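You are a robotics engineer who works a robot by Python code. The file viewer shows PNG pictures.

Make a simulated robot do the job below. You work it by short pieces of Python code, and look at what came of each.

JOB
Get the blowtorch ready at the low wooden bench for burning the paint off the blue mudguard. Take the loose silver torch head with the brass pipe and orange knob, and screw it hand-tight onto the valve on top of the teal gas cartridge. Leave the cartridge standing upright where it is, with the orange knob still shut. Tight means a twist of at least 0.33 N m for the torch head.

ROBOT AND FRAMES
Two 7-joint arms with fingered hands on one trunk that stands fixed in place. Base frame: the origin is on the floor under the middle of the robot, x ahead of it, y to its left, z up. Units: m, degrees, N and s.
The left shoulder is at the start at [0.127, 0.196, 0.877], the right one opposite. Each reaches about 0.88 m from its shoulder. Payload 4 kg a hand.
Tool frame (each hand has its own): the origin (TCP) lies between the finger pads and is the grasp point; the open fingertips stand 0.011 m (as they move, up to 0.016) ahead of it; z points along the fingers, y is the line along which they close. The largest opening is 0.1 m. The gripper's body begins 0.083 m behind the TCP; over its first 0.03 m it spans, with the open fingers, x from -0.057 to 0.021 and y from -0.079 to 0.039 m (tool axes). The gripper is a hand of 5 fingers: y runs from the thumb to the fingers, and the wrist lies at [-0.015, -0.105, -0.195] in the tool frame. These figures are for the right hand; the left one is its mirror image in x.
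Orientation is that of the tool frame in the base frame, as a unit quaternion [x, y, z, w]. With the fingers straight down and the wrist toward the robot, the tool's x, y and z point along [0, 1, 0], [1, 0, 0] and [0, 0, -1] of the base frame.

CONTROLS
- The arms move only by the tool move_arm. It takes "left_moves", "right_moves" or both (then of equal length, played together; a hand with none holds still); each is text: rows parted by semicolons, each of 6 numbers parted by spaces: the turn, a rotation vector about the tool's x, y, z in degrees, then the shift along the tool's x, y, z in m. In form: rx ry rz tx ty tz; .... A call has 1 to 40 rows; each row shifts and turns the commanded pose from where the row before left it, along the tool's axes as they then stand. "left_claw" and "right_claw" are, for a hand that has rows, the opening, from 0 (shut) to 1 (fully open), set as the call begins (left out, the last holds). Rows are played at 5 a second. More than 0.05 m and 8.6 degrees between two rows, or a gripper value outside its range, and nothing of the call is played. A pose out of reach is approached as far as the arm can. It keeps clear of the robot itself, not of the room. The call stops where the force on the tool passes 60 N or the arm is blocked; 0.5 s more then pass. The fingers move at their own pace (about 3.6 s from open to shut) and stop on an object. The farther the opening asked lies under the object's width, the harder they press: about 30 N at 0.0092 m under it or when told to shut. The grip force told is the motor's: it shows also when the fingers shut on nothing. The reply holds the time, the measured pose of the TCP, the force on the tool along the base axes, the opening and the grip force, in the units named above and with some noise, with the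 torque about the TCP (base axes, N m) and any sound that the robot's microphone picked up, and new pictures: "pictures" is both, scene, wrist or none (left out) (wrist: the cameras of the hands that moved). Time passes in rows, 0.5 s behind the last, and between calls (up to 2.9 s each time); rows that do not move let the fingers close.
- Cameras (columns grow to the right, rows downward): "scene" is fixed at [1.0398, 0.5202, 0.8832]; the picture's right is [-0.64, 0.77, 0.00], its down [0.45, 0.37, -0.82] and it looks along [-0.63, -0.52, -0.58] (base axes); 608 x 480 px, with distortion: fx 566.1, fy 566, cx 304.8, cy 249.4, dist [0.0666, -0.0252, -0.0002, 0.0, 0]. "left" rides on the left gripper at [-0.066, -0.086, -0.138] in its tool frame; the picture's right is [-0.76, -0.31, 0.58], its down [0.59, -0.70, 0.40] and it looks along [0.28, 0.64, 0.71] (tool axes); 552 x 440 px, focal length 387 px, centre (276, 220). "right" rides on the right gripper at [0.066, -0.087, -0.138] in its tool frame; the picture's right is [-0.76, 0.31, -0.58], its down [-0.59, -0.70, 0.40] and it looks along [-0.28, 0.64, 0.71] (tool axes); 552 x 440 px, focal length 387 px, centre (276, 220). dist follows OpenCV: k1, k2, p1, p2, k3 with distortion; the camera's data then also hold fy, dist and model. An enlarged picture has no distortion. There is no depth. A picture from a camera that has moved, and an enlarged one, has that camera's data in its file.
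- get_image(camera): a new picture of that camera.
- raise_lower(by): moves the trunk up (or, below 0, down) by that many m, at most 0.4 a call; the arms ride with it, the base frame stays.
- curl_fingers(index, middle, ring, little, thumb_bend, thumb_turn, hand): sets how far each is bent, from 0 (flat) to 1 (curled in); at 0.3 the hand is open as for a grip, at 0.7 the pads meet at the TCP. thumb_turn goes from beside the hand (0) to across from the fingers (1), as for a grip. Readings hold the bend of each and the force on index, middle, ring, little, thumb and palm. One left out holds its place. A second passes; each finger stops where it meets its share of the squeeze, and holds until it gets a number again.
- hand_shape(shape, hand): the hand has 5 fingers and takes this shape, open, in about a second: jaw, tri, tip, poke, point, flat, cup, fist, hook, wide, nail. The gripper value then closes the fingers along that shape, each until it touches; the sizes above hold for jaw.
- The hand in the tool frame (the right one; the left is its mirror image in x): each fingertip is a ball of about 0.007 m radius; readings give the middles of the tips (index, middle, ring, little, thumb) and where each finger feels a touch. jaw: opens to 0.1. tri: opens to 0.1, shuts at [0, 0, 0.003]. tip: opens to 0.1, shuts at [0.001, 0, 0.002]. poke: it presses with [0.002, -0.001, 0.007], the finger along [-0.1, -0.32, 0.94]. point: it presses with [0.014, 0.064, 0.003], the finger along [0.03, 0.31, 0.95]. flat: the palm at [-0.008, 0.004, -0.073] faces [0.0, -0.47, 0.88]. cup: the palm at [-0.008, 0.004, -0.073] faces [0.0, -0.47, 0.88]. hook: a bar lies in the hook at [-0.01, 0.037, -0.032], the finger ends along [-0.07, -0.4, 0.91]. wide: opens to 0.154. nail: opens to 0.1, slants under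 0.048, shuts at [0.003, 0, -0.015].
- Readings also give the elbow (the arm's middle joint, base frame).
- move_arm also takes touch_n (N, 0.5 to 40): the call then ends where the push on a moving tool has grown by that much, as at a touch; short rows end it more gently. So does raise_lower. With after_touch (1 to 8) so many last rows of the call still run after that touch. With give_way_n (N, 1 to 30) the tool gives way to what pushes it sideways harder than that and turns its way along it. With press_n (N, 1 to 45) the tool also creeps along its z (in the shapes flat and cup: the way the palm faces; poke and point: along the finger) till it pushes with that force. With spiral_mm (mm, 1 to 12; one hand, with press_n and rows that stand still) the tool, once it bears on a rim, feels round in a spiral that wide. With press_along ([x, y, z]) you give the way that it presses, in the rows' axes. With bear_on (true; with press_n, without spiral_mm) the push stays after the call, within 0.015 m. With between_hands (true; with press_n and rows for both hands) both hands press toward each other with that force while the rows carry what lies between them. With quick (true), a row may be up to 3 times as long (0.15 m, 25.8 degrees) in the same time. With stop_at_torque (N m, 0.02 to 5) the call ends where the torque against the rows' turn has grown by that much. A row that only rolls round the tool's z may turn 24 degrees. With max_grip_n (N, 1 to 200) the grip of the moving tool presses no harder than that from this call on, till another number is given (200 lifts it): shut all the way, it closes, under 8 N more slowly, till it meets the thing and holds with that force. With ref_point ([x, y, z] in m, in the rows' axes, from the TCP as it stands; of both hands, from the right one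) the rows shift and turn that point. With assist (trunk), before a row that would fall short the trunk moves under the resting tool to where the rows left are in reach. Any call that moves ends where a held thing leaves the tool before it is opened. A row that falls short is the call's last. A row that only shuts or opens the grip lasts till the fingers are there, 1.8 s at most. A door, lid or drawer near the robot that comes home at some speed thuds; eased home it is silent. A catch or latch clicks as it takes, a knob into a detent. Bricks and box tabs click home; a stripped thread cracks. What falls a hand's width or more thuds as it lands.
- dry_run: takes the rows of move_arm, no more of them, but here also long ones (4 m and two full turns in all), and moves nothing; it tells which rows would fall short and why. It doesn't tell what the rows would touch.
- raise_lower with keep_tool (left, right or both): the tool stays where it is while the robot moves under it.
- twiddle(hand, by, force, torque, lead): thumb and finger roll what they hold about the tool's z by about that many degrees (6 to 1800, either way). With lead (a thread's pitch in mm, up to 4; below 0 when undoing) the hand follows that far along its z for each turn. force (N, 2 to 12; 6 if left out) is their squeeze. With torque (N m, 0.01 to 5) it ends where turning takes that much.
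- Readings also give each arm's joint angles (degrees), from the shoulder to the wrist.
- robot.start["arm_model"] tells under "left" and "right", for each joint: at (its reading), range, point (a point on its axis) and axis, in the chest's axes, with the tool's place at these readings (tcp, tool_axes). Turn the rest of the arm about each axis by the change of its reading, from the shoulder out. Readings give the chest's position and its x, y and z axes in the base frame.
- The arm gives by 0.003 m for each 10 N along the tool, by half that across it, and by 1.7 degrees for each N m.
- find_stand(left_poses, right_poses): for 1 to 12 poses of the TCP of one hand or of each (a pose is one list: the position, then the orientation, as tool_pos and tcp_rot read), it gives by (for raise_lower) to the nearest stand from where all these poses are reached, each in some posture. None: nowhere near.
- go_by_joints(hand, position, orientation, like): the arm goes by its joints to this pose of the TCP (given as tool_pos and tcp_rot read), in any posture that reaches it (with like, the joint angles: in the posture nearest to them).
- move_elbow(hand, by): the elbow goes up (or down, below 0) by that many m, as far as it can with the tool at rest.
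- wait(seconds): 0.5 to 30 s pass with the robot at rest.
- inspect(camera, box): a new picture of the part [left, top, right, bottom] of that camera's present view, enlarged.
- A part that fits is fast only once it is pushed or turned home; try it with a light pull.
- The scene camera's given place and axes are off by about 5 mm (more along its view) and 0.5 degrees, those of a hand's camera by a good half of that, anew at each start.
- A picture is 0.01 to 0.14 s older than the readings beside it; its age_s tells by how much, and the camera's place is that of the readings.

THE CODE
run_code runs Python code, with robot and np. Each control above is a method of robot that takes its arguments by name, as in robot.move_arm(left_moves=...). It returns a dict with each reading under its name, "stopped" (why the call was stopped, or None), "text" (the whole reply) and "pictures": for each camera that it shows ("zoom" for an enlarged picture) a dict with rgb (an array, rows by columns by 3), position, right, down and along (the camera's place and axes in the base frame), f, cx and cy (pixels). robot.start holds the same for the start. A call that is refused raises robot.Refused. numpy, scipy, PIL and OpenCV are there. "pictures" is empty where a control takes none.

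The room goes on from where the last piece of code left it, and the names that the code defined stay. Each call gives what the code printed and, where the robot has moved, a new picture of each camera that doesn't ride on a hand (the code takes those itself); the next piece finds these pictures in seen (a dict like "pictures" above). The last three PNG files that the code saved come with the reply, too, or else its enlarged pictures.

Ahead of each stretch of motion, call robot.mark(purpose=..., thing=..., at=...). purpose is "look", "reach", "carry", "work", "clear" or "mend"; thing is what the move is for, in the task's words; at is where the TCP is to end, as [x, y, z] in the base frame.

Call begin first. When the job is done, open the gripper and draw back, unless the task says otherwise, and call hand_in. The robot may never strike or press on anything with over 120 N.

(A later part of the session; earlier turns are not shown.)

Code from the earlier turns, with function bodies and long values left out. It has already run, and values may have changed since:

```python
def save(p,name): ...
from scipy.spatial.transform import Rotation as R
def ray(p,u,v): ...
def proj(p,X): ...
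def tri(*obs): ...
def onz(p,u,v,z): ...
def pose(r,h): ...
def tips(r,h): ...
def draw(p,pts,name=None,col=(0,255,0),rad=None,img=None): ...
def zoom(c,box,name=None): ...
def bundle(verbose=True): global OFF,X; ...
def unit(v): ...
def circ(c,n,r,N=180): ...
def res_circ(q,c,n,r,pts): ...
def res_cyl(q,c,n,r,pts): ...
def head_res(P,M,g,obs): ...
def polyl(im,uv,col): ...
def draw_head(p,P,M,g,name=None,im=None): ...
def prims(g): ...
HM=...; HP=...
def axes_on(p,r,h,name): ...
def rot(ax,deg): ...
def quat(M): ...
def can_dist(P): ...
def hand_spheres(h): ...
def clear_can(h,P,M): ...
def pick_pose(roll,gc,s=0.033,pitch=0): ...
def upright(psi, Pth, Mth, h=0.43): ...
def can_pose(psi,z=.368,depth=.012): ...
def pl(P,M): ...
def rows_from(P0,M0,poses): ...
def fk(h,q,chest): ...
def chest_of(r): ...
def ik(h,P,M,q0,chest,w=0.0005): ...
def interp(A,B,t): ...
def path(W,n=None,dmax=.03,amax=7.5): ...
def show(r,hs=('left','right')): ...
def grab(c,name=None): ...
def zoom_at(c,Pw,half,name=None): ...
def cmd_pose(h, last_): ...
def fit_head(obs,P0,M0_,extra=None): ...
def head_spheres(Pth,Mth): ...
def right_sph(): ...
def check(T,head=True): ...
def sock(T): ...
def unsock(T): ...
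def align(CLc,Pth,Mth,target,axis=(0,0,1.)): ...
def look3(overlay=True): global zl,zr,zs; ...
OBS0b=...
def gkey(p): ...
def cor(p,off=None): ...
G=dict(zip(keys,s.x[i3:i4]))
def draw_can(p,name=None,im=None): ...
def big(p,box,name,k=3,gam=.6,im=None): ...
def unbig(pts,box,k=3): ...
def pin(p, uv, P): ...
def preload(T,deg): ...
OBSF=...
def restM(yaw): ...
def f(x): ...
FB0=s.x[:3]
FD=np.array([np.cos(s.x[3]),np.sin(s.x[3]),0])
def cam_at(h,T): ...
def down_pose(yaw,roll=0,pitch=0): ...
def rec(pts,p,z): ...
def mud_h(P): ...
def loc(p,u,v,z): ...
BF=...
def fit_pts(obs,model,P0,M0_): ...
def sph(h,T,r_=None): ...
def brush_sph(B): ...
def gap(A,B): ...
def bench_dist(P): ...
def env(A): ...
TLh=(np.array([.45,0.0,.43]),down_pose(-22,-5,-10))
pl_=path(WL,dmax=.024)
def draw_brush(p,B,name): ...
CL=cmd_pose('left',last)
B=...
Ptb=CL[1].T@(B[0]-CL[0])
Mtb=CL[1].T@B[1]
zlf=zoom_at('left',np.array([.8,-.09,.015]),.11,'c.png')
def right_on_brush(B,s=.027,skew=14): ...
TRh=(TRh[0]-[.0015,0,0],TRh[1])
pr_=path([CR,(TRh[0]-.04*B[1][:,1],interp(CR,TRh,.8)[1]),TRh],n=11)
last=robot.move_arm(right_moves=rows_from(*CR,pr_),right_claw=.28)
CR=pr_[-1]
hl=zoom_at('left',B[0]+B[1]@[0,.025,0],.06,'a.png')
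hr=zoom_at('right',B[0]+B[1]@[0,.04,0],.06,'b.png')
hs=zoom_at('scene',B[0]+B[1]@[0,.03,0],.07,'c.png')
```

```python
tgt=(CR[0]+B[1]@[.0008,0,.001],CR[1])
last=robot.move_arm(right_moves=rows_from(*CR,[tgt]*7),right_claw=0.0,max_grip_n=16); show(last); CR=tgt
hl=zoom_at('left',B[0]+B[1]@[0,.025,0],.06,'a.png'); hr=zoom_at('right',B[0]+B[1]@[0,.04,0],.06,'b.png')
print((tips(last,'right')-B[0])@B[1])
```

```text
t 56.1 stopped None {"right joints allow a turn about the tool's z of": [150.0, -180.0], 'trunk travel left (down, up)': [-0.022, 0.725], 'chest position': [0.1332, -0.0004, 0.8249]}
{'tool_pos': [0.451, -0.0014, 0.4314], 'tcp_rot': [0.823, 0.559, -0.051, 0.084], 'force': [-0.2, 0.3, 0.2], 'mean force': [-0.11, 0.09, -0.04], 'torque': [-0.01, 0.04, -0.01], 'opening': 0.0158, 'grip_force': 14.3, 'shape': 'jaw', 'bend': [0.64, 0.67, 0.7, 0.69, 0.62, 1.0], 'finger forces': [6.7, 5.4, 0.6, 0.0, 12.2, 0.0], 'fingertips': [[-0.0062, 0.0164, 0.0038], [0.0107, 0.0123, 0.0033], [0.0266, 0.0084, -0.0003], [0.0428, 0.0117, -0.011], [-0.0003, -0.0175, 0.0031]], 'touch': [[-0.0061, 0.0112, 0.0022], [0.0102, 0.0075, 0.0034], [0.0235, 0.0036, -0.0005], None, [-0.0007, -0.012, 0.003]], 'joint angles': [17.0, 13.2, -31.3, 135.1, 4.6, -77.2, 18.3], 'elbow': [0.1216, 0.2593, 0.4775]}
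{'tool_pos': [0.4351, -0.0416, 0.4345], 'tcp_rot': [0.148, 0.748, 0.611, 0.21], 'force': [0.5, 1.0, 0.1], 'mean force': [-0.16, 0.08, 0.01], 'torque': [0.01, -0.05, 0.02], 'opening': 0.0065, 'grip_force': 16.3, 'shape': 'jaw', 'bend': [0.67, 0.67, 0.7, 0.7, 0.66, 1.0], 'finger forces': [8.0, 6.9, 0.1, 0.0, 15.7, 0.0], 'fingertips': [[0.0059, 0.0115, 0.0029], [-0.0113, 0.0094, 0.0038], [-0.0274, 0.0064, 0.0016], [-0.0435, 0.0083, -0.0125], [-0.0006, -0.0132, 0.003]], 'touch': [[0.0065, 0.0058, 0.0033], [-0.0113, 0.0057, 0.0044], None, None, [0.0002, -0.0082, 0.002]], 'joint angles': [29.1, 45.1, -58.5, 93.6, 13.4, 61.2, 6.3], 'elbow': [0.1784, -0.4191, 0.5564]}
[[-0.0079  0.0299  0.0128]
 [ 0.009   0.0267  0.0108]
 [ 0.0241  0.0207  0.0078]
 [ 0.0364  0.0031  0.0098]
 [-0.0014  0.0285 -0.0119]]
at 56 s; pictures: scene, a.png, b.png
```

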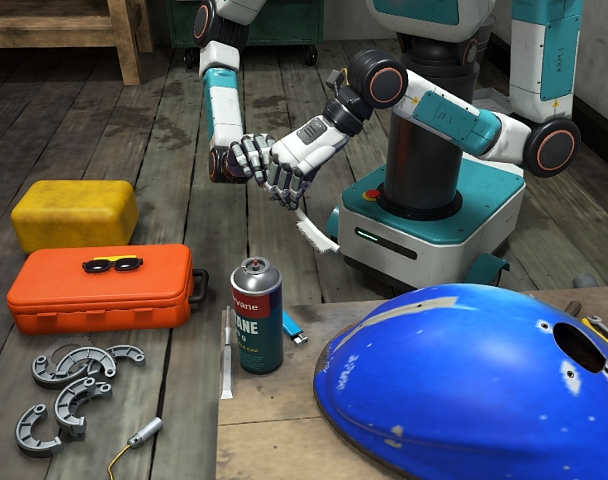

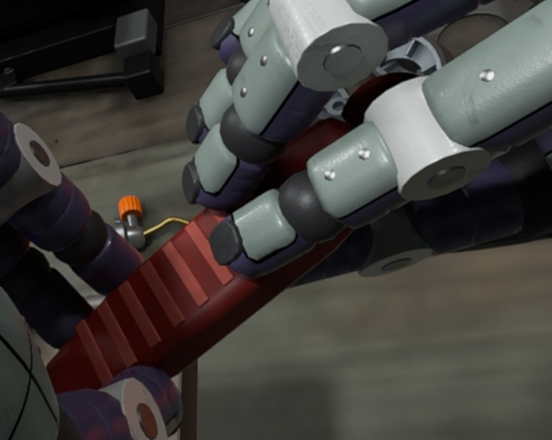

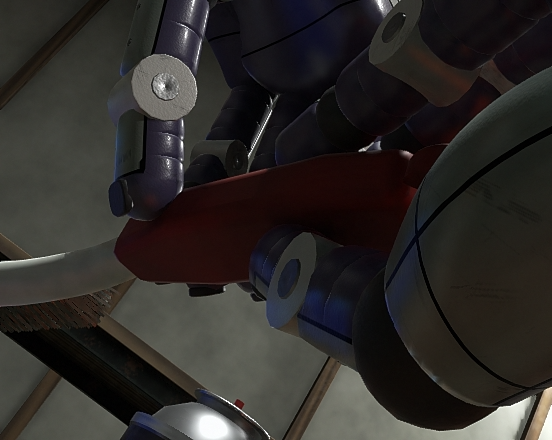

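```python
Ptr=CR[1].T@(B[0]-CR[0]); Mtr=CR[1].T@B[1]; HAND_L=CL; HAND_R=CR; HAND_B=B
tgt=(CR[0]+[0,-.005,-.03],CR[1]); pr_=[CR]*3+path([CR,tgt],n=4)
last=robot.move_arm(left_moves=rows_from(*CL,[CL]*len(pr_)),right_moves=rows_from(*CR,pr_),left_claw=.45); show(last); CR=tgt
B=(CR[0]+CR[1]@Ptr,CR[1]@Mtr)
hr=zoom_at('right',B[0]+B[1]@[0,.12,0],.11); hs=zoom_at('scene',B[0]+B[1]@[0,.1,0],.11); draw_brush(hr,B,'b.png');draw_brush(hs,B,'c.png')
```

```text
t 59.2 stopped None {"left joints allow a turn about the tool's z of": [310.0, -40.0], "right joints allow a turn about the tool's z of": [150.0, -180.0], 'trunk travel left (down, up)': [-0.022, 0.725], 'chest position': [0.1331, -0.0004, 0.825]}
{'tool_pos': [0.4509, -0.0015, 0.4313], 'tcp_rot': [0.823, 0.559, -0.048, 0.084], 'force': [0.0, 0.0, -0.7], 'torque': [-0.03, 0.0, -0.04], 'opening': 0.046, 'grip_force': 0.1, 'shape': 'jaw', 'bend': [0.52, 0.52, 0.52, 0.53, 0.52, 1.0], 'finger forces': [0.0, 0.1, 0.0, 0.0, 0.1, 0.0], 'fingertips': [[-0.0051, 0.03, 0.0039], [0.0106, 0.0299, 0.0033], [0.027, 0.0303, -0.0005], [0.0416, 0.0303, -0.0118], [-0.0002, -0.0304, 0.0029]], 'joint angles': [16.9, 13.2, -31.4, 135.1, 4.5, -77.2, 18.3], 'elbow': [0.1216, 0.2593, 0.4775]}
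{'tool_pos': [0.4347, -0.049, 0.4035], 'tcp_rot': [0.148, 0.749, 0.612, 0.209], 'force': [-1.2, 0.5, -0.6], 'torque': [-0.04, 0.0, 0.03], 'opening': 0.0068, 'grip_force': 16.3, 'shape': 'jaw', 'bend': [0.67, 0.68, 0.7, 0.7, 0.66, 1.0], 'finger forces': [8.1, 6.9, 0.0, 0.0, 15.5, 0.0], 'fingertips': [[0.005, 0.0105, 0.0031], [-0.0113, 0.0094, 0.0038], [-0.0274, 0.0064, 0.0016], [-0.0435, 0.0083, -0.0125], [-0.0006, -0.0132, 0.003]], 'touch': [[0.0056, 0.0057, 0.0029], [-0.0109, 0.0049, 0.0038], None, None, [0.0004, -0.0091, 0.0036]], 'joint angles': [30.3, 42.7, -60.7, 85.9, 13.0, 66.4, 6.3], 'elbow': [0.1848, -0.409, 0.5466]}
at 59 s; pictures: scene, b.png, c.png
```

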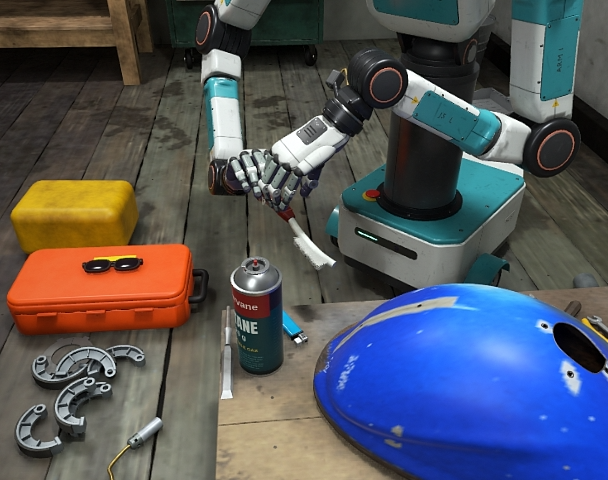

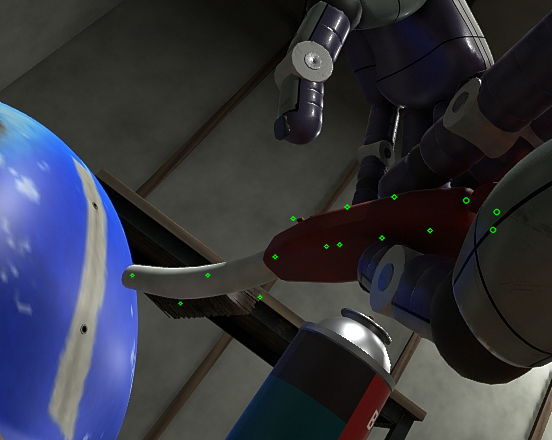

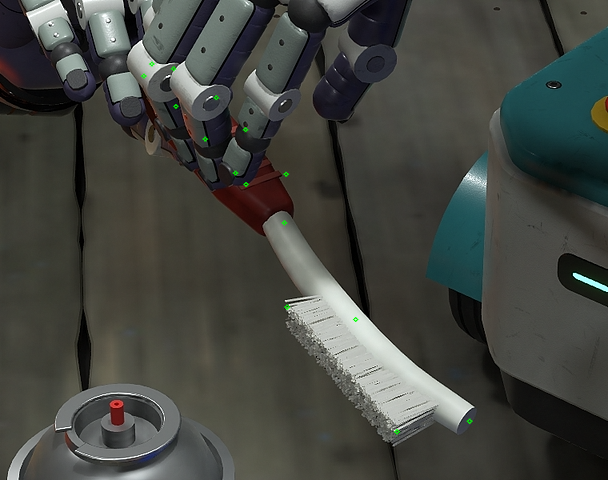

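```python
robot.mark(purpose='mend',thing='silver torch head',at=[float(v) for v in CR[0]-[0,0,.022]])
last=robot.raise_lower(by=-0.022); show(last); ch=chest_of(last)
CL=cmd_pose('left',last); CR=cmd_pose('right',last)
SH=fk('right',last['right_joint angles'],ch)[2][1]; print('shoulder',SH)
HP,HM=fit_head(OBS0b,HP,HM); e=prims(G)['bur']; B0=HP+HM@e[1]; bd=unit((HM@e[2])*[1,1,0]); print(B0,bd)
def rest_pose(b0,az,zfloor=0):
    Q=rot([0,0,1],az-np.degrees(np.arctan2(bd[1],bd[0]))); return np.array([b0[0],b0[1],zfloor+.0107])+Q@(HP-B0),Q@HM
HF=rest_pose(FB0,np.degrees(np.arctan2(FD[1],FD[0])))
BEND=HM.T@(np.array([.6853,.2315,.263])-HP)
for n,v in [('socket',[0,0,0]),('body top',[0,0,.033]),('bend',BEND),('knob',prims(G)['kc0'][1]),('knob end',prims(G)['kc1'][1])]: print(n,HF[0]+HF[1]@np.array(v))
draw_head(zlf,*HF,G,'a.png')
TIP=Ptr+Mtr@BF['tip']; WR_=np.array([-.015,-.1052,-.1949]); print('tip',TIP,np.linalg.norm(TIP-WR_))
def rake_pose(Pt,roll,lean=0):
    l=unit(np.array(Pt)-SH); side=unit(np.cross([0,0,1.],l)); l=rot(side,lean)@l; up=np.cross(l,side)
    A=np.stack([side,up,l],1)@rot([0,0,1],roll)
    w=unit(TIP-WR_); x=unit(np.array([1.,0,0])-w*w[0]); Bm=np.stack([x,np.cross(w,x),w],1); M=A@Bm.T
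    return np.array(Pt)-M@TIP,M
for roll in (0,20,35,50,70,90):
    for Pt in ([.83,-.10,.008],[.78,-.1,.008],[.72,-.11,.008],[.66,-.13,.008]):
        T=rake_pose(Pt,roll); print(roll,Pt,env(sph('right',T)),(T[1]@Mtr[:,1]).round(2),(T[0]+T[1]@(Ptr+Mtr@BF['br1'])).round(3),np.linalg.norm(T[0]+T[1]@WR_-SH).round(3))
```

```text
t 60.1 stopped None {'trunk travel left (down, up)': [0.0, 0.747], 'chest position': [0.141, -0.0008, 0.8032]}
{'tool_pos': [0.4503, -0.0007, 0.4085], 'tcp_rot': [0.823, 0.559, -0.048, 0.084], 'force': [-0.4, -0.9, 0.2], 'torque': [0.02, -0.06, -0.02], 'opening': 0.046, 'grip_force': 0.2, 'shape': 'jaw', 'bend': [0.52, 0.52, 0.52, 0.53, 0.52, 1.0], 'finger forces': [0.0, 0.0, 0.0, 0.0, 0.1, 0.0], 'fingertips': [[-0.0051, 0.03, 0.0039], [0.0106, 0.0299, 0.0033], [0.027, 0.0303, -0.0005], [0.0416, 0.0303, -0.0118], [-0.0002, -0.0304, 0.0029]], 'joint angles': [15.5, 10.8, -29.8, 136.5, 3.2, -77.1, 14.9], 'elbow': [0.1107, 0.2471, 0.4576]}
{'tool_pos': [0.4344, -0.0484, 0.3814], 'tcp_rot': [0.149, 0.751, 0.609, 0.209], 'force': [0.6, -0.7, 0.0], 'torque': [-0.01, 0.01, -0.02], 'opening': 0.0068, 'grip_force': 15.5, 'shape': 'jaw', 'bend': [0.67, 0.68, 0.7, 0.71, 0.66, 1.0], 'finger forces': [7.6, 7.6, 0.0, 0.0, 15.7, 0.1], 'fingertips': [[0.005, 0.0105, 0.0031], [-0.0113, 0.0094, 0.0038], [-0.0274, 0.0064, 0.0016], [-0.0435, 0.0083, -0.0125], [-0.0006, -0.0132, 0.003]], 'touch': [[0.0064, 0.0067, 0.0034], [-0.0119, 0.0047, 0.0043], None, None, [0.0004, -0.0075, 0.0022]], 'joint angles': [22.2, 38.1, -44.9, 87.4, -0.5, 64.8, 15.7], 'elbow': [0.151, -0.3879, 0.5098]}
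left rms 0.00026 dP [-0.0005  0.0006 -0.0001] dR [-0.0716 -0.0243  0.0821]
right rms 0.00027 dP [-0.0003  0.0003  0.0009] dR [ 0.3311  0.0264 -0.109 ]
shoulder [ 0.1583 -0.1971  0.7941]
cost 38.6 90 sd [0.0001 0.0001 0.0001] [0.0985 0.2586 0.053 ]
[0.6874 0.1771 0.2618] [ 0.2471 -0.969  -0.    ]
socket [ 0.8306 -0.1759  0.019 ]
body top [ 0.8146 -0.1473  0.0226]
bend [ 0.8069 -0.1271  0.0119]
knob [ 0.8451 -0.1464  0.0174]
knob end [ 0.8602 -0.1376  0.015 ]
tip [ 0.0411 -0.001   0.1737] 0.38716066956636275
0 [0.83, -0.1, 0.008] [0.084 0.172 0.005] [ 0.41  0.16 -0.9 ] [ 0.832 -0.127  0.01 ] 0.651
0 [0.78, -0.1, 0.008] [0.095 0.168 0.001] [ 0.37  0.16 -0.91] [ 0.782 -0.127  0.011] 0.62
0 [0.72, -0.11, 0.008] [0.125 0.176 0.041] [ 0.33  0.16 -0.93] [ 0.722 -0.137  0.011] 0.583
0 [0.66, -0.13, 0.008] [0.164 0.197 0.078] [ 0.28  0.14 -0.95] [ 0.662 -0.157  0.011] 0.548
20 [0.83, -0.1, 0.008] [0.083 0.178 0.025] [ 0.43  0.25 -0.86] [ 0.824 -0.126  0.004] 0.651
20 [0.78, -0.1, 0.008] [0.089 0.17  0.011] [ 0.4   0.25 -0.88] [ 0.775 -0.126  0.005] 0.62
20 [0.72, -0.11, 0.008] [0.113 0.176 0.035] [ 0.36  0.25 -0.9 ] [ 0.714 -0.136  0.005] 0.583
20 [0.66, -0.13, 0.008] [0.149 0.194 0.074] [ 0.31  0.23 -0.92] [ 0.654 -0.156  0.006] 0.548
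35 [0.83, -0.1, 0.008] [0.091 0.19  0.044] [ 0.47  0.31 -0.83] [ 0.819 -0.124  0.   ] 0.651
35 [0.78, -0.1, 0.008] [0.092 0.18  0.028] [ 0.43  0.31 -0.85] [ 0.769 -0.124  0.001] 0.62
35 [0.72, -0.11, 0.008] [0.112 0.183 0.039] [ 0.39  0.3  -0.87] [ 0.709 -0.134  0.002] 0.583
35 [0.66, -0.13, 0.008] [0.145 0.199 0.073] [ 0.35  0.29 -0.89] [ 0.648 -0.154  0.002] 0.548
50 [0.83, -0.1, 0.008] [0.104 0.206 0.057] [ 0.51  0.35 -0.78] [ 0.815 -0.12  -0.003] 0.651
50 [0.78, -0.1, 0.008] [0.101 0.195 0.047] [ 0.48  0.35 -0.8 ] [ 0.765 -0.12  -0.002] 0.62
50 [0.72, -0.11, 0.008] [0.117 0.195 0.048] [ 0.44  0.34 -0.83] [ 0.704 -0.13  -0.001] 0.583
50 [0.66, -0.13, 0.008] [0.147 0.21  0.077] [ 0.4   0.33 -0.85] [ 0.643 -0.15  -0.   ] 0.548
70 [0.83, -0.1, 0.008] [0.128 0.224 0.057] [ 0.59  0.37 -0.72] [ 0.81  -0.112 -0.006] 0.651
70 [0.78, -0.1, 0.008] [0.122 0.22  0.067] [ 0.55  0.37 -0.74] [ 0.76  -0.112 -0.005] 0.62
70 [0.72, -0.11, 0.008] [0.133 0.219 0.067] [ 0.52  0.37 -0.77] [ 0.699 -0.122 -0.004] 0.583
70 [0.66, -0.13, 0.008] [0.16  0.232 0.088] [ 0.48  0.35 -0.8 ] [ 0.638 -0.142 -0.003] 0.548
90 [0.83, -0.1, 0.008] [0.141 0.224 0.057] [ 0.66  0.36 -0.66] [ 0.808 -0.103 -0.007] 0.651
90 [0.78, -0.1, 0.008] [0.148 0.224 0.067] [ 0.63  0.37 -0.68] [ 0.757 -0.103 -0.006] 0.62
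90 [0.72, -0.11, 0.008] [0.157 0.236 0.088] [ 0.6   0.36 -0.72] [ 0.696 -0.113 -0.005] 0.583
90 [0.66, -0.13, 0.008] [0.181 0.258 0.106] [ 0.57  0.34 -0.75] [ 0.636 -0.133 -0.004] 0.548
at 60 s; pictures: scene, a.png
```

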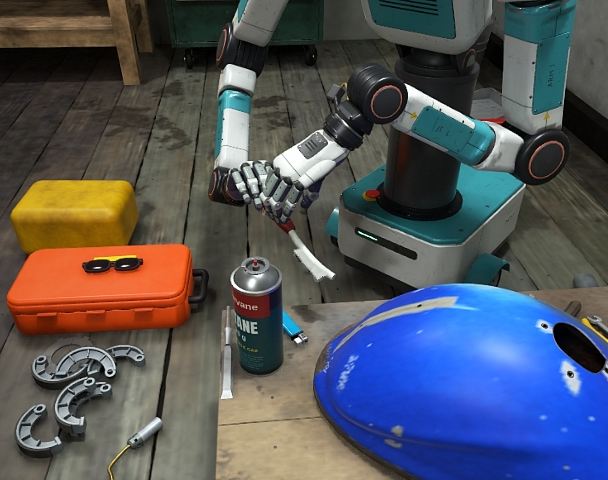

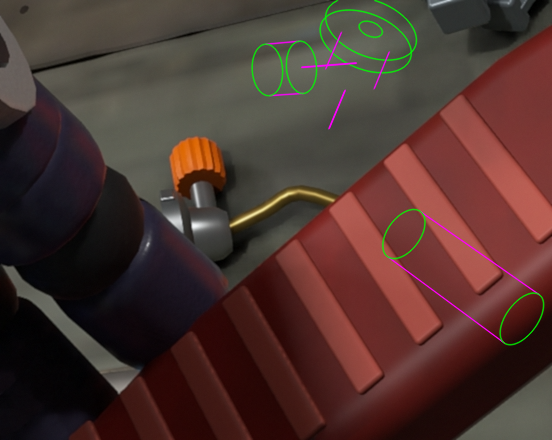

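```python
Q=rot(FD,180); H0=(FB0+Q@(HF[0]-FB0),Q@HF[1])
obs=OBSF+[(zlf,'knob',[(170,155),(175,185),(222,152),(226,178)]),(zlf,'stem',[(202,190),(205,207)]),(zlf,'p1',[(233,225)]),(zlf,'kc1',[(196,137)])]
HF=fit_head(obs,*H0,extra=lambda P,M:[(P[2]-.0196)/.001]); print(HF)
def head_info(HF):
    for n,v in [('socket',[0,0,0]),('body top',[0,0,.033]),('bend',BEND),('knob',prims(G)['kc0'][1]),('knob end',prims(G)['kc1'][1]),('b0',prims(G)['b0'][1]),('b1',prims(G)['b1'][1])]: print(n,HF[0]+HF[1]@np.array(v))
head_info(HF)
zlf2=zoom_at('left',np.array([.78,-.09,.015]),.13); draw_head(zlf2,*HF,G,'a.png'); lf3=grab('left','b.png')
```

```text
cost 18.7 20 sd [0.0009 0.0004 0.0011] [1.5565 0.7605 0.5354]
(array([ 0.8311, -0.0542,  0.02  ]), array([[-0.8069, -0.3415, -0.4819],
       [ 0.2592,  0.5283, -0.8085],
       [ 0.5307, -0.7773, -0.3378]]))
socket [ 0.8311 -0.0542  0.02  ]
body top [ 0.8152 -0.0809  0.0089]
bend [ 0.8076 -0.1033  0.0138]
knob [ 0.8457 -0.083   0.0133]
knob end [ 0.8609 -0.0919  0.013 ]
b0 [ 0.7544 -0.1146  0.0127]
b1 [ 0.6916 -0.1146  0.014 ]
at 60 s; pictures: a.png, b.png
```

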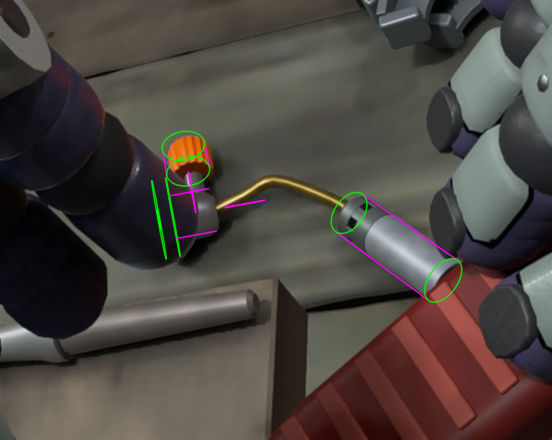

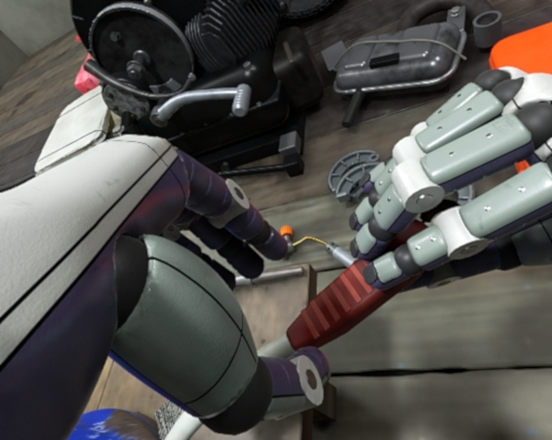

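```python
def rake_pose(Pt,roll=15,yaw=5,lean=0):
    l=unit(np.array(Pt)-SH); side=unit(np.cross([0,0,1.],l)); up=np.cross(l,side)
    A=np.stack([side,up,l],1)@rot([0,1,0],yaw)@rot([1,0,0],lean)@rot([0,0,1],roll)
    w=unit(TIP-WR_); x=unit(np.array([1.,0,0])-w*w[0]); Bm=np.stack([x,np.cross(w,x),w],1); M=A@Bm.T
    return np.array(Pt)-M@TIP,M
Tr=rake_pose([.824,-.104,.04])
W=[CR,(CR[0]+[-.01,-.09,-.012],interp(CR,Tr,.1)[1]),(np.array([.50,-.22,.35]),interp(CR,Tr,.55)[1]),(np.array([.66,-.19,.26]),interp(CR,Tr,.93)[1]),Tr]
pr_=path(W,dmax=.024,amax=7); q=np.array(last['right_joint angles'])
for b_ in pr_:
    Bs=brush_sph((b_[0]+b_[1]@Ptr,b_[1]@Mtr)); q,ep,er=ik('right',*b_,q,ch); print(b_[0],b_[0]+b_[1]@TIP,env(Bs),env(sph('right',b_)),round(gap(sph('left',CL),sph('right',b_)),3),round(gap(Bs,sph('left',CL)),3),q.round(0))
st=[rake_pose(p) for p in([.826,-.104,.008],[.78,-.105,.008],[.74,-.11,.008])]
print([env(sph('right',T)) for T in st],[(T[0]+T[1]@(Ptr+Mtr@BF['br1'])).round(3) for T in st])
print(robot.dry_run(right_moves=rows_from(*CR,pr_+st))['text'])
```

```text
[ 0.4321 -0.0555  0.3815] [0.483  0.1119 0.3459] [0.076 0.057 0.088] [0.174 0.216 0.142] 0.026 0.025 [ 22.  39. -45.  87.  -0.  66.  16.]
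[ 0.4289 -0.0705  0.3798] [0.4808 0.0964 0.3433] [0.078 0.07  0.086] [0.187 0.231 0.151] 0.041 0.027 [ 21.  40. -44.  87.   1.  67.  16.]
[ 0.4257 -0.0933  0.3771] [0.4803 0.0722 0.3383] [0.082 0.09  0.081] [0.205 0.252 0.165] 0.063 0.031 [ 19.  42. -42.  87.   2.  68.  16.]
[ 0.4244 -0.1162  0.3739] [0.483  0.0472 0.332 ] [0.088 0.11  0.075] [0.223 0.273 0.178] 0.082 0.041 [ 17.  44. -41.  87.   5.  68.  16.]
[ 0.4241 -0.139   0.3702] [0.4881 0.0212 0.3242] [0.098 0.132 0.069] [0.242 0.293 0.192] 0.101 0.052 [ 14.  46. -39.  88.   7.  68.  16.]
[ 0.4297 -0.1611  0.3666] [ 0.5016 -0.0064  0.3136] [0.107 0.153 0.062] [0.255 0.309 0.203] 0.118 0.068 [ 11.  48. -37.  89.  11.  64.  16.]
[ 0.4405 -0.1794  0.3637] [ 0.5203 -0.0322  0.3017] [0.118 0.173 0.055] [0.261 0.321 0.209] 0.132 0.089 [  8.  50. -34.  92.  16.  59.  15.]
[ 0.4532 -0.1943  0.3611] [ 0.5393 -0.0553  0.2894] [0.131 0.193 0.048] [0.265 0.331 0.212] 0.145 0.113 [  5.  50. -31.  95.  20.  52.  14.]
[ 0.4673 -0.2066  0.3583] [ 0.5582 -0.0765  0.2764] [0.142 0.213 0.051] [0.268 0.339 0.213] 0.157 0.137 [  3.  51. -27.  98.  25.  45.  13.]
[ 0.4832 -0.216   0.3547] [ 0.5771 -0.0954  0.2625] [0.153 0.231 0.056] [0.269 0.345 0.211] 0.169 0.161 [  1.  49. -23. 101.  29.  37.  11.]
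[ 0.5023 -0.22    0.3492] [ 0.5972 -0.1093  0.2462] [0.162 0.246 0.067] [0.265 0.345 0.203] 0.178 0.18 [  1.  46. -19. 104.  32.  26.   8.]
[ 0.5237 -0.2186  0.3404] [ 0.6181 -0.1172  0.2278] [0.167 0.257 0.08 ] [0.258 0.342 0.192] 0.186 0.195 [  2.  41. -16. 105.  34.  16.   6.]
[ 0.5443 -0.2158  0.3302] [ 0.6374 -0.1225  0.2098] [0.172 0.268 0.093] [0.251 0.338 0.181] 0.188 0.206 [  4.  34. -12. 105.  33.   6.   3.]
[ 0.5643 -0.2123  0.3192] [ 0.6557 -0.1261  0.1923] [0.177 0.279 0.106] [0.246 0.335 0.17 ] 0.164 0.214 [  7.  28.  -9. 104.  31.  -1.   1.]
[ 0.5841 -0.2083  0.3077] [ 0.6733 -0.1284  0.1753] [0.182 0.29  0.119] [0.241 0.326 0.16 ] 0.141 0.221 [ 10.  21.  -7. 102.  28.  -8.   0.]
[ 0.6035 -0.2039  0.2959] [ 0.6903 -0.1297  0.1587] [0.187 0.302 0.13 ] [0.237 0.306 0.152] 0.122 0.228 [ 14.  16.  -5.  99.  24. -13.  -1.]
[ 0.6228 -0.1994  0.2839] [ 0.7072 -0.1299  0.1427] [0.192 0.311 0.141] [0.229 0.287 0.146] 0.107 0.237 [ 17.  11.  -3.  96.  20. -16.  -1.]
[ 0.6419 -0.1946  0.2717] [ 0.7239 -0.1292  0.1272] [0.197 0.319 0.15 ] [0.207 0.27  0.143] 0.098 0.248 [ 21.   6.  -1.  91.  17. -18.  -2.]
[ 0.6609 -0.1898  0.2594] [ 0.7409 -0.1274  0.1125] [0.203 0.325 0.159] [0.187 0.256 0.133] 0.096 0.261 [ 25.   3.   0.  86.  14. -18.  -2.]
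[ 0.6797 -0.1845  0.2469] [ 0.7578 -0.1247  0.0979] [0.209 0.33  0.166] [0.169 0.243 0.112] 0.099 0.275 [ 28.   1.   2.  81.  11. -18.  -2.]
[ 0.698  -0.1785  0.234 ] [ 0.7744 -0.1209  0.0833] [0.214 0.335 0.173] [0.153 0.232 0.092] 0.104 0.289 [ 32.  -2.   3.  75.   8. -17.  -3.]
[ 0.7158 -0.172   0.2208] [ 0.7908 -0.1162  0.0686] [0.22  0.338 0.179] [0.138 0.222 0.075] 0.114 0.304 [ 37.  -4.   5.  68.   6. -14.  -3.]
[ 0.7334 -0.1651  0.2073] [ 0.8073 -0.1106  0.0542] [0.226 0.342 0.186] [0.126 0.213 0.061] 0.128 0.32 [ 41.  -6.   7.  59.   3. -11.  -3.]
[ 0.7449 -0.1603  0.1982] [ 0.8184 -0.1063  0.0447] [0.229 0.344 0.19 ] [0.119 0.209 0.055] 0.139 0.331 [45. -6.  9. 53.  2. -8. -4.]
[ 0.7506 -0.1579  0.1936] [ 0.824 -0.104  0.04 ] [0.23  0.345 0.193] [0.115 0.207 0.052] 0.141 0.336 [47. -6.  9. 49.  2. -7. -4.]
[array([0.114, 0.205, 0.04 ]), array([0.12 , 0.201, 0.031]), array([0.134, 0.204, 0.044])] [array([ 0.824, -0.131,  0.004]), array([ 0.778, -0.132,  0.004]), array([ 0.738, -0.137,  0.005])]
every row is in reach
right fingertips at the last pose, as now bent (base frame): [[0.692, -0.159, 0.169], [0.69, -0.174, 0.166], [0.684, -0.19, 0.166], [0.68, -0.207, 0.177], [0.669, -0.161, 0.161]]
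at 60 s; pictures: scene
```

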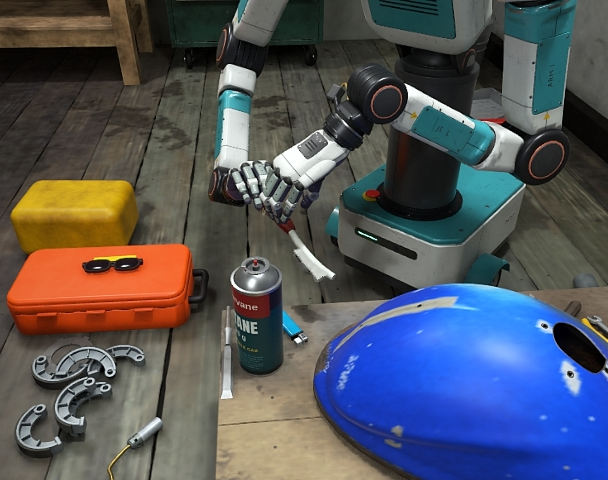

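```python
RAKE_PATH=[CR]+pr_
robot.mark(purpose='mend',thing='silver torch head',at=[float(v) for v in Tr[0]])
last=robot.move_arm(right_moves=rows_from(*CR,pr_)); show(last,['right']); CR=pr_[-1]
def rake_look(c):
    global hr,hs
    B=(CR[0]+CR[1]@Ptr,CR[1]@Mtr)
    hr=zoom_at('right',np.array(c),.13); hs=zoom_at('scene',np.array(c),.16); draw_brush(hr,B,'b.png');draw_brush(hs,B,'c.png')
rake_look([.79,-.1,.02]); print(CR[0])
```

```text
t 66.2 stopped None {"right joints allow a turn about the tool's z of": [20.0, -70.0], 'trunk travel left (down, up)': [0.0, 0.747], 'chest position': [0.141, -0.0007, 0.803]}
{'tool_pos': [0.7507, -0.1568, 0.1926], 'tcp_rot': [0.731, 0.649, 0.18, 0.106], 'force': [0.8, 0.1, 0.7], 'torque': [0.0, -0.01, -0.01], 'opening': 0.0068, 'grip_force': 15.7, 'shape': 'jaw', 'bend': [0.68, 0.69, 0.7, 0.71, 0.66, 1.0], 'finger forces': [6.7, 8.3, 0.0, 0.0, 15.0, 0.1], 'fingertips': [[0.0053, 0.0098, 0.0026], [-0.012, 0.0087, 0.003], [-0.0274, 0.0064, 0.0016], [-0.0435, 0.0083, -0.0125], [-0.0008, -0.0135, 0.0027]], 'touch': [[0.0065, 0.0057, 0.003], [-0.0108, 0.0055, 0.0033], None, None, [-0.0009, -0.0084, 0.0029]], 'joint angles': [46.3, -4.8, 5.8, 49.8, -4.8, -7.0, 6.2], 'elbow': [0.2937, -0.1719, 0.4774]}
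[ 0.7506 -0.1579  0.1936]
at 66 s; pictures: scene, b.png, c.png
```

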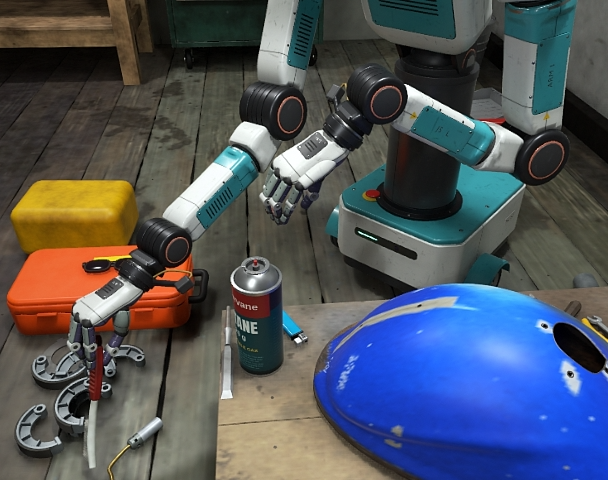

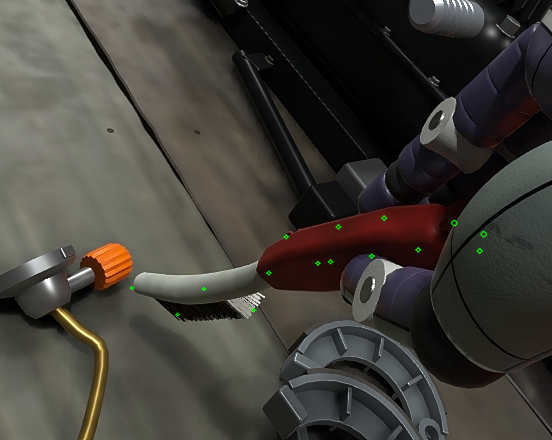

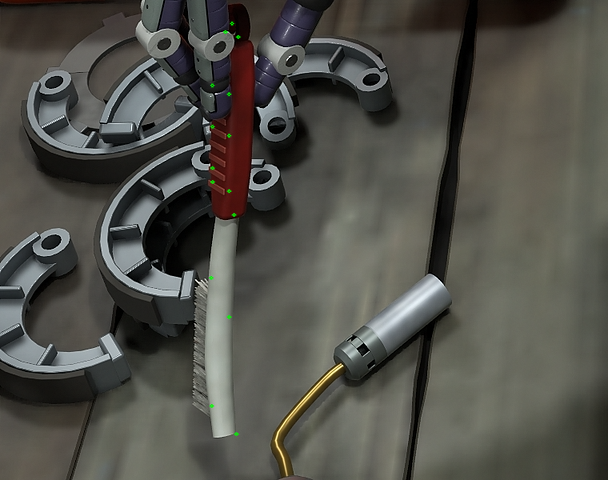

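```python
tp=tri((cor(hs),224,436),(cor(hr),137,283)); bn=tri((cor(hs),277,444),(cor(hr),101,350)); bc=tri((cor(hs),200,412),(cor(hr),183,318)); print(tp,bn,bc,onz(cor(hr),100,290,.014),onz(cor(hr),130,275,.014),onz(cor(hr),57,311,.012))
dT=tp[0]-(CR[0]+CR[1]@TIP); print(dT); TIP=TIP+CR[1].T@dT
p0=bn[0]*[1,1,0]+[.019,-.002,.0095]
print(p0)
pts=[tp[0]+(p0-tp[0])*t for t in(.25,.55,.8,.95,1)]+[p0+np.array([-1,-.08,0])*d for d in(.006,.014,.023,.032,.041,.05,.058,.064,.068)]
pr_=[rake_pose(p) for p in pts]; print(np.array([env(sph('right',T)) for T in pr_]).min(0))
d=robot.dry_run(right_moves=rows_from(*CR,pr_))['text']; print(d); assert d.startswith('every')
robot.mark(purpose='mend',thing='silver torch head',at=[float(v) for v in pr_[-1][0]])
last=robot.move_arm(right_moves=rows_from(*CR,pr_)); show(last,['right']); CR=pr_[-1]
rake_look([.75,-.1,.02])
```

```text
(array([ 0.8283, -0.1063,  0.0402]), [0.0009, 0.0009]) (array([ 0.8064, -0.1052,  0.0096]), [0.0005, 0.0005]) (array([ 0.8258, -0.136 ,  0.0298]), [0.0006, 0.0006]) [ 0.836  -0.0914  0.014 ] [ 0.8518 -0.1019  0.014 ] [ 0.8176 -0.078   0.012 ]
[ 0.0043 -0.0023  0.0002]
[ 0.8254 -0.1072  0.0095]
[0.117 0.205 0.035]
every row is in reach
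right fingertips at the last pose, as now bent (base frame): [[0.703, -0.16, 0.17], [0.701, -0.177, 0.168], [0.696, -0.191, 0.167], [0.692, -0.208, 0.178], [0.68, -0.163, 0.161]]
t 69.3 stopped None {"right joints allow a turn about the tool's z of": [20.0, -100.0], 'trunk travel left (down, up)': [0.0, 0.747], 'chest position': [0.1407, -0.0007, 0.8037]}
{'tool_pos': [0.692, -0.1651, 0.1695], 'tcp_rot': [0.737, 0.654, 0.149, 0.084], 'force': [0.0, -0.2, -0.3], 'torque': [-0.07, -0.01, -0.02], 'opening': 0.0068, 'grip_force': 15.6, 'shape': 'jaw', 'bend': [0.68, 0.69, 0.7, 0.71, 0.65, 1.0], 'finger forces': [6.6, 8.4, 0.0, 0.1, 15.0, 0.0], 'fingertips': [[0.0053, 0.0098, 0.0026], [-0.012, 0.0087, 0.003], [-0.0274, 0.0064, 0.0016], [-0.0435, 0.0083, -0.0125], [-0.0008, -0.0135, 0.0027]], 'touch': [[0.0058, 0.0054, 0.0033], [-0.0104, 0.0038, 0.0025], None, None, [-0.0005, -0.0088, 0.0021]], 'joint angles': [37.1, -0.1, -2.9, 60.3, -14.8, -13.6, 24.8], 'elbow': [0.2442, -0.1952, 0.4624]}
at 69 s; pictures: scene, b.png, c.png
```

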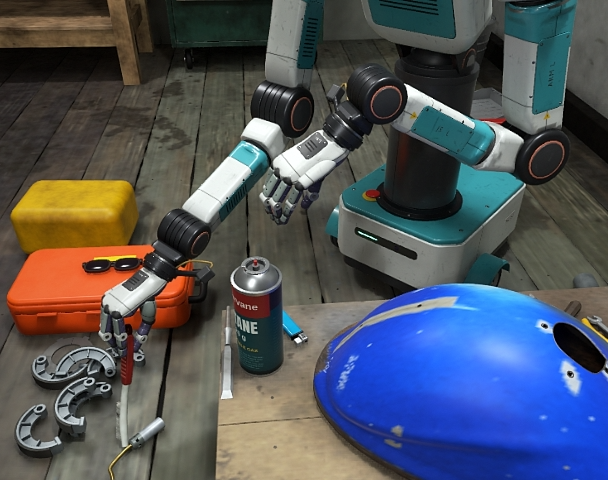

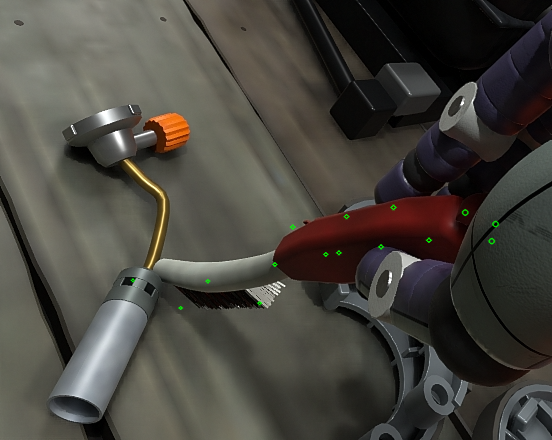

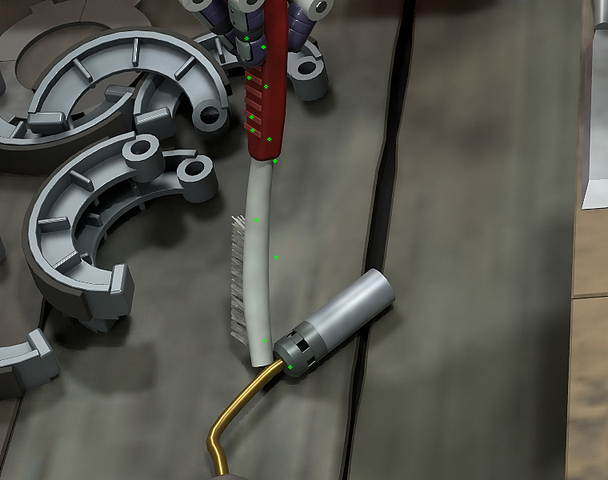

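```python
tp=tri((cor(hs),262,364),(cor(hr),160,270)); bn=tri((cor(hs),213,437),(cor(hr),163,199)); print(tp,bn,tp[0]-(CR[0]+CR[1]@TIP))
root=onz(cor(hr),124,162,.012); kn=onz(cor(hr),163,154,.013); print(root,kn)
cur=CR[0]+CR[1]@TIP
Wp=[cur,cur+[.012,-.01,.022],np.array([.80,-.10,.04]),np.array([.822,-.09,.036])]
pr_=[rake_pose(T[0]) for T in path([(p,np.eye(3)) for p in Wp],n=8)]; print(np.array([env(sph('right',T)) for T in pr_]).min(0))
robot.mark(purpose='mend',thing='silver torch head',at=[float(v) for v in pr_[-1][0]])
last=robot.move_arm(right_moves=rows_from(*CR,pr_)); show(last,['right']); CR=pr_[-1]
rake_look([.79,-.1,.02]); hr2=zoom_at('right',np.array([.825,-.09,.02]),.06,'a.png')
```

```text
(array([ 0.7621, -0.1205,  0.0124]), [0.0004, 0.0004]) (array([ 0.8042, -0.1052,  0.0117]), [0.0006, 0.0006]) [ 0.0047 -0.0078  0.0029]
[ 0.8175 -0.078   0.012 ] [ 0.8344 -0.0939  0.013 ]
[0.106 0.197 0.044]
t 71.3 stopped None {"right joints allow a turn about the tool's z of": [20.0, -70.0], 'trunk travel left (down, up)': [0.0, 0.747], 'chest position': [0.1407, -0.0006, 0.8037]}
{'tool_pos': [0.7469, -0.1429, 0.1897], 'tcp_rot': [0.725, 0.658, 0.179, 0.1], 'force': [0.2, 0.0, 0.4], 'torque': [0.01, 0.03, -0.01], 'opening': 0.0051, 'grip_force': 16.4, 'shape': 'jaw', 'bend': [0.68, 0.69, 0.7, 0.71, 0.66, 1.0], 'finger forces': [7.1, 8.2, 0.0, 0.0, 15.6, 0.1], 'fingertips': [[0.0058, 0.0097, 0.0036], [-0.0131, 0.0075, 0.0025], [-0.0274, 0.0064, 0.0016], [-0.0435, 0.0083, -0.0125], [-0.0008, -0.0135, 0.0027]], 'touch': [[0.0058, 0.0061, 0.003], [-0.0121, 0.004, 0.0041], None, None, [-0.0003, -0.0089, 0.0031]], 'joint angles': [45.8, -2.8, -0.8, 49.8, -17.3, -7.8, 24.3], 'elbow': [0.2921, -0.181, 0.4783]}
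at 71 s; pictures: scene, b.png, c.png, a.png
```

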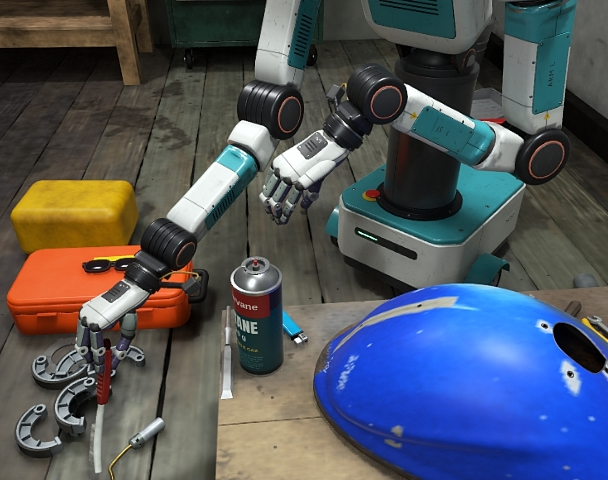

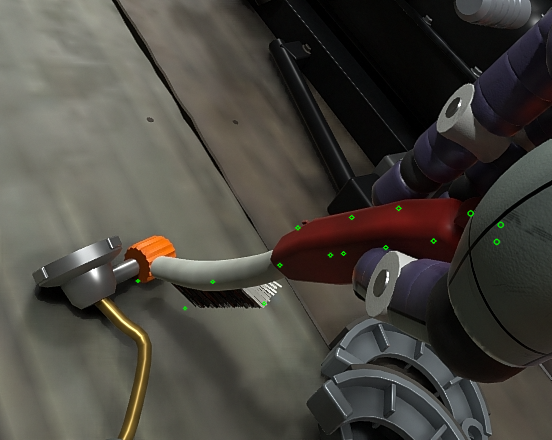

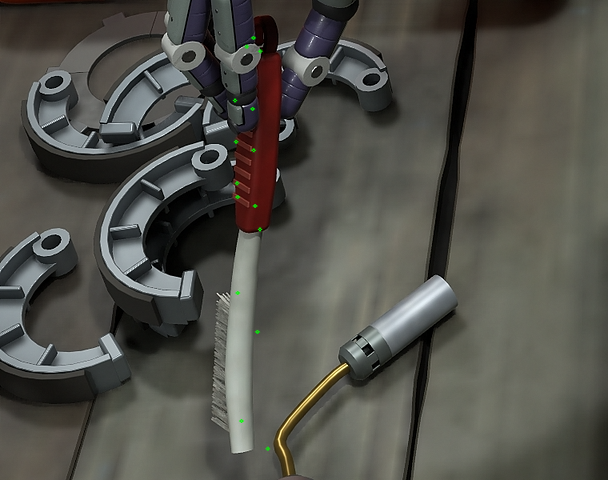

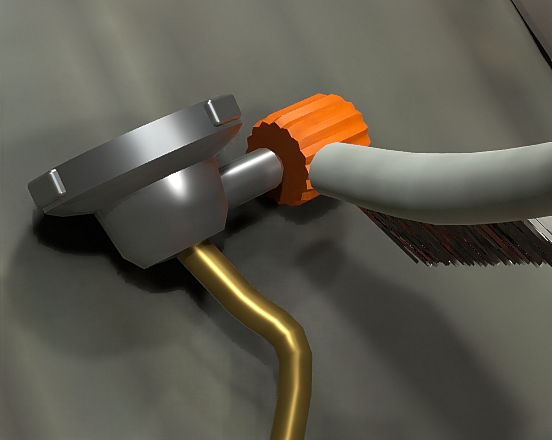

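```python
def update_brush(tipw):
    global Ptr,Mtr,TIP
    t=CR[1].T@(tipw-CR[0]); piv=Ptr+Mtr@[0,.027,0]; a=unit(Ptr+Mtr@BF['tip']-piv); b=unit(t-piv); Q=R.from_rotvec(np.cross(a,b)).as_matrix()
    Mtr=Q@Mtr; Ptr=t-Mtr@BF['tip']; TIP=t; print('TIP',TIP)
tp=tri((cor(hs),242,451),(cor(hr),156,266)); print(tp); update_brush(tp[0])
print(onz(cor(hr2),197,252,.0115),onz(cor(hr2),240,298,.0115),onz(cor(hr2),293,342,.0115),onz(cor(hr2),292,204,.012),onz(cor(hr2),225,228,.012))
p0=np.array([.8245,-.0895,.0095]); dirn=unit([-1,.22,0])
pts=[np.array([.825,-.091,.032]),p0+[0,0,.013],p0+[0,0,.005],p0]+[p0+dirn*d for d in(.005,.012,.02,.028,.036,.044,.05,.054)]
pr_=[rake_pose(p,yaw=5+4*np.clip((.8245-p[0])/.04,0,1)) for p in pts]; print(np.array([env(sph('right',T)) for T in pr_]).min(0),[np.linalg.norm(T[0]+T[1]@WR_-SH).round(3) for T in pr_])
d=robot.dry_run(right_moves=rows_from(*CR,pr_))['text']; print(d); assert d.startswith('every')
robot.mark(purpose='mend',thing='silver torch head',at=[float(v) for v in pr_[-1][0]])
last=robot.move_arm(right_moves=rows_from(*CR,pr_)); show(last,['right']); CR=pr_[-1]
rake_look([.76,-.09,.02])
```

```text
(array([ 0.8273, -0.093 ,  0.0394]), [0.0007, 0.0007])
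TIP [0.0372 0.0098 0.1739]
[ 0.8172 -0.0788  0.0115] [ 0.8108 -0.0909  0.0115] [ 0.8055 -0.1046  0.0115] [ 0.8364 -0.0917  0.012 ] [ 0.8246 -0.0814  0.012 ]
[0.105 0.195 0.031] [np.float64(0.631), np.float64(0.638), np.float64(0.644), np.float64(0.647), np.float64(0.645), np.float64(0.641), np.float64(0.638), np.float64(0.634), np.float64(0.631), np.float64(0.627), np.float64(0.623), np.float64(0.621)]
every row is in reach
right fingertips at the last pose, as now bent (base frame): [[0.719, -0.137, 0.164], [0.717, -0.155, 0.161], [0.715, -0.169, 0.159], [0.712, -0.187, 0.169], [0.696, -0.142, 0.156]]
t 74.2 stopped None {"right joints allow a turn about the tool's z of": [100.0, -60.0], 'trunk travel left (down, up)': [0.0, 0.747], 'chest position': [0.1408, -0.0007, 0.8036]}
{'tool_pos': [0.7082, -0.1423, 0.1646], 'tcp_rot': [0.705, 0.686, 0.171, 0.047], 'force': [-0.6, 0.0, 0.6], 'torque': [0.0, -0.08, -0.06], 'opening': 0.0045, 'grip_force': 15.7, 'shape': 'jaw', 'bend': [0.68, 0.7, 0.7, 0.71, 0.66, 1.0], 'finger forces': [7.7, 8.6, 0.1, 0.0, 16.1, 0.0], 'fingertips': [[0.0058, 0.0097, 0.0036], [-0.0131, 0.0075, 0.0025], [-0.0274, 0.0064, 0.0016], [-0.0435, 0.0083, -0.0125], [0.0009, -0.0155, 0.0038]], 'touch': [[0.007, 0.0051, 0.0025], [-0.0128, 0.0031, 0.0041], None, None, [-0.0006, -0.0102, 0.0026]], 'joint angles': [44.3, 9.8, -24.4, 52.7, -15.9, -11.1, 48.6], 'elbow': [0.2823, -0.2399, 0.4752]}
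at 74 s; pictures: scene, b.png, c.png
```

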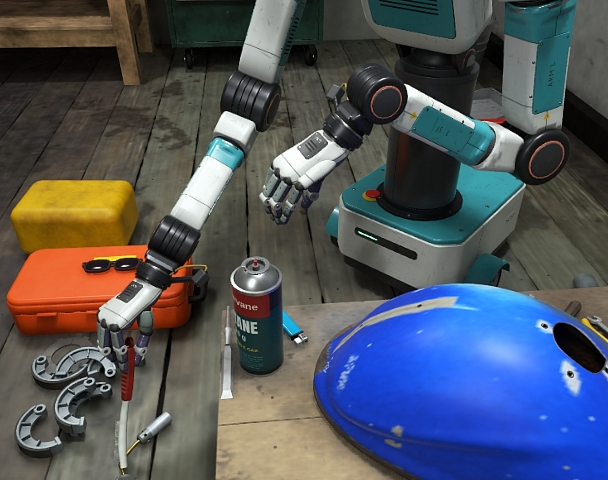

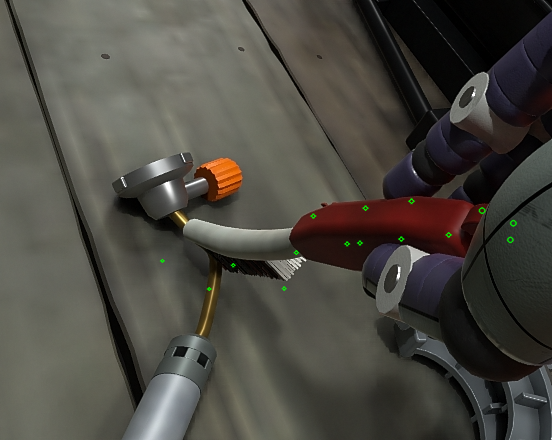

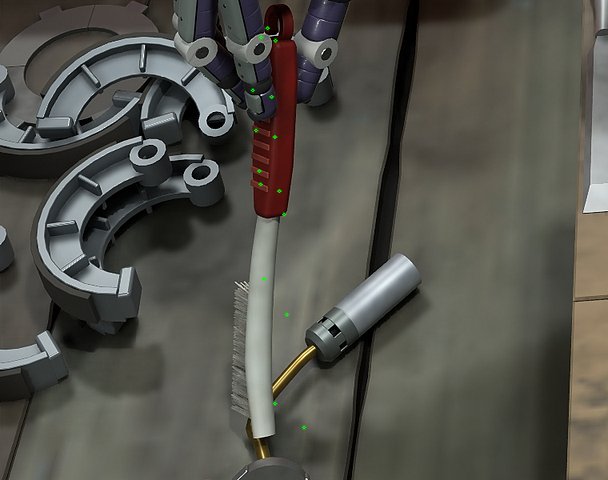

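```python
tp=tri((cor(hs),263,436),(cor(hr),188,229)); print(tp,tp[0]-(CR[0]+CR[1]@TIP))
print('root',tri((cor(hs),263,459),(cor(hr),175,212)),'b0',tri((cor(hs),312,349),(cor(hr),201,337)), 'b1',onz(cor(hs),408,268,.0107))
hr2=zoom_at('right',np.array([.80,-.09,.02]),.05,'a.png'); hs2=zoom_at('scene',CR[0],.05,'b.png'); zoom_at('left',CR[0],.07,'c.png')
```

```text
(array([ 0.79  , -0.0824,  0.0176]), [0.0016, 0.0016]) [ 0.0182 -0.0045  0.0081]
root (array([ 0.7974, -0.0723,  0.0162]), [0.0017, 0.0017]) b0 (array([ 0.7411, -0.1108,  0.0133]), [0.0002, 0.0002]) b1 [ 0.6729 -0.1147  0.0107]
at 74 s; pictures: a.png, b.png, c.png
```

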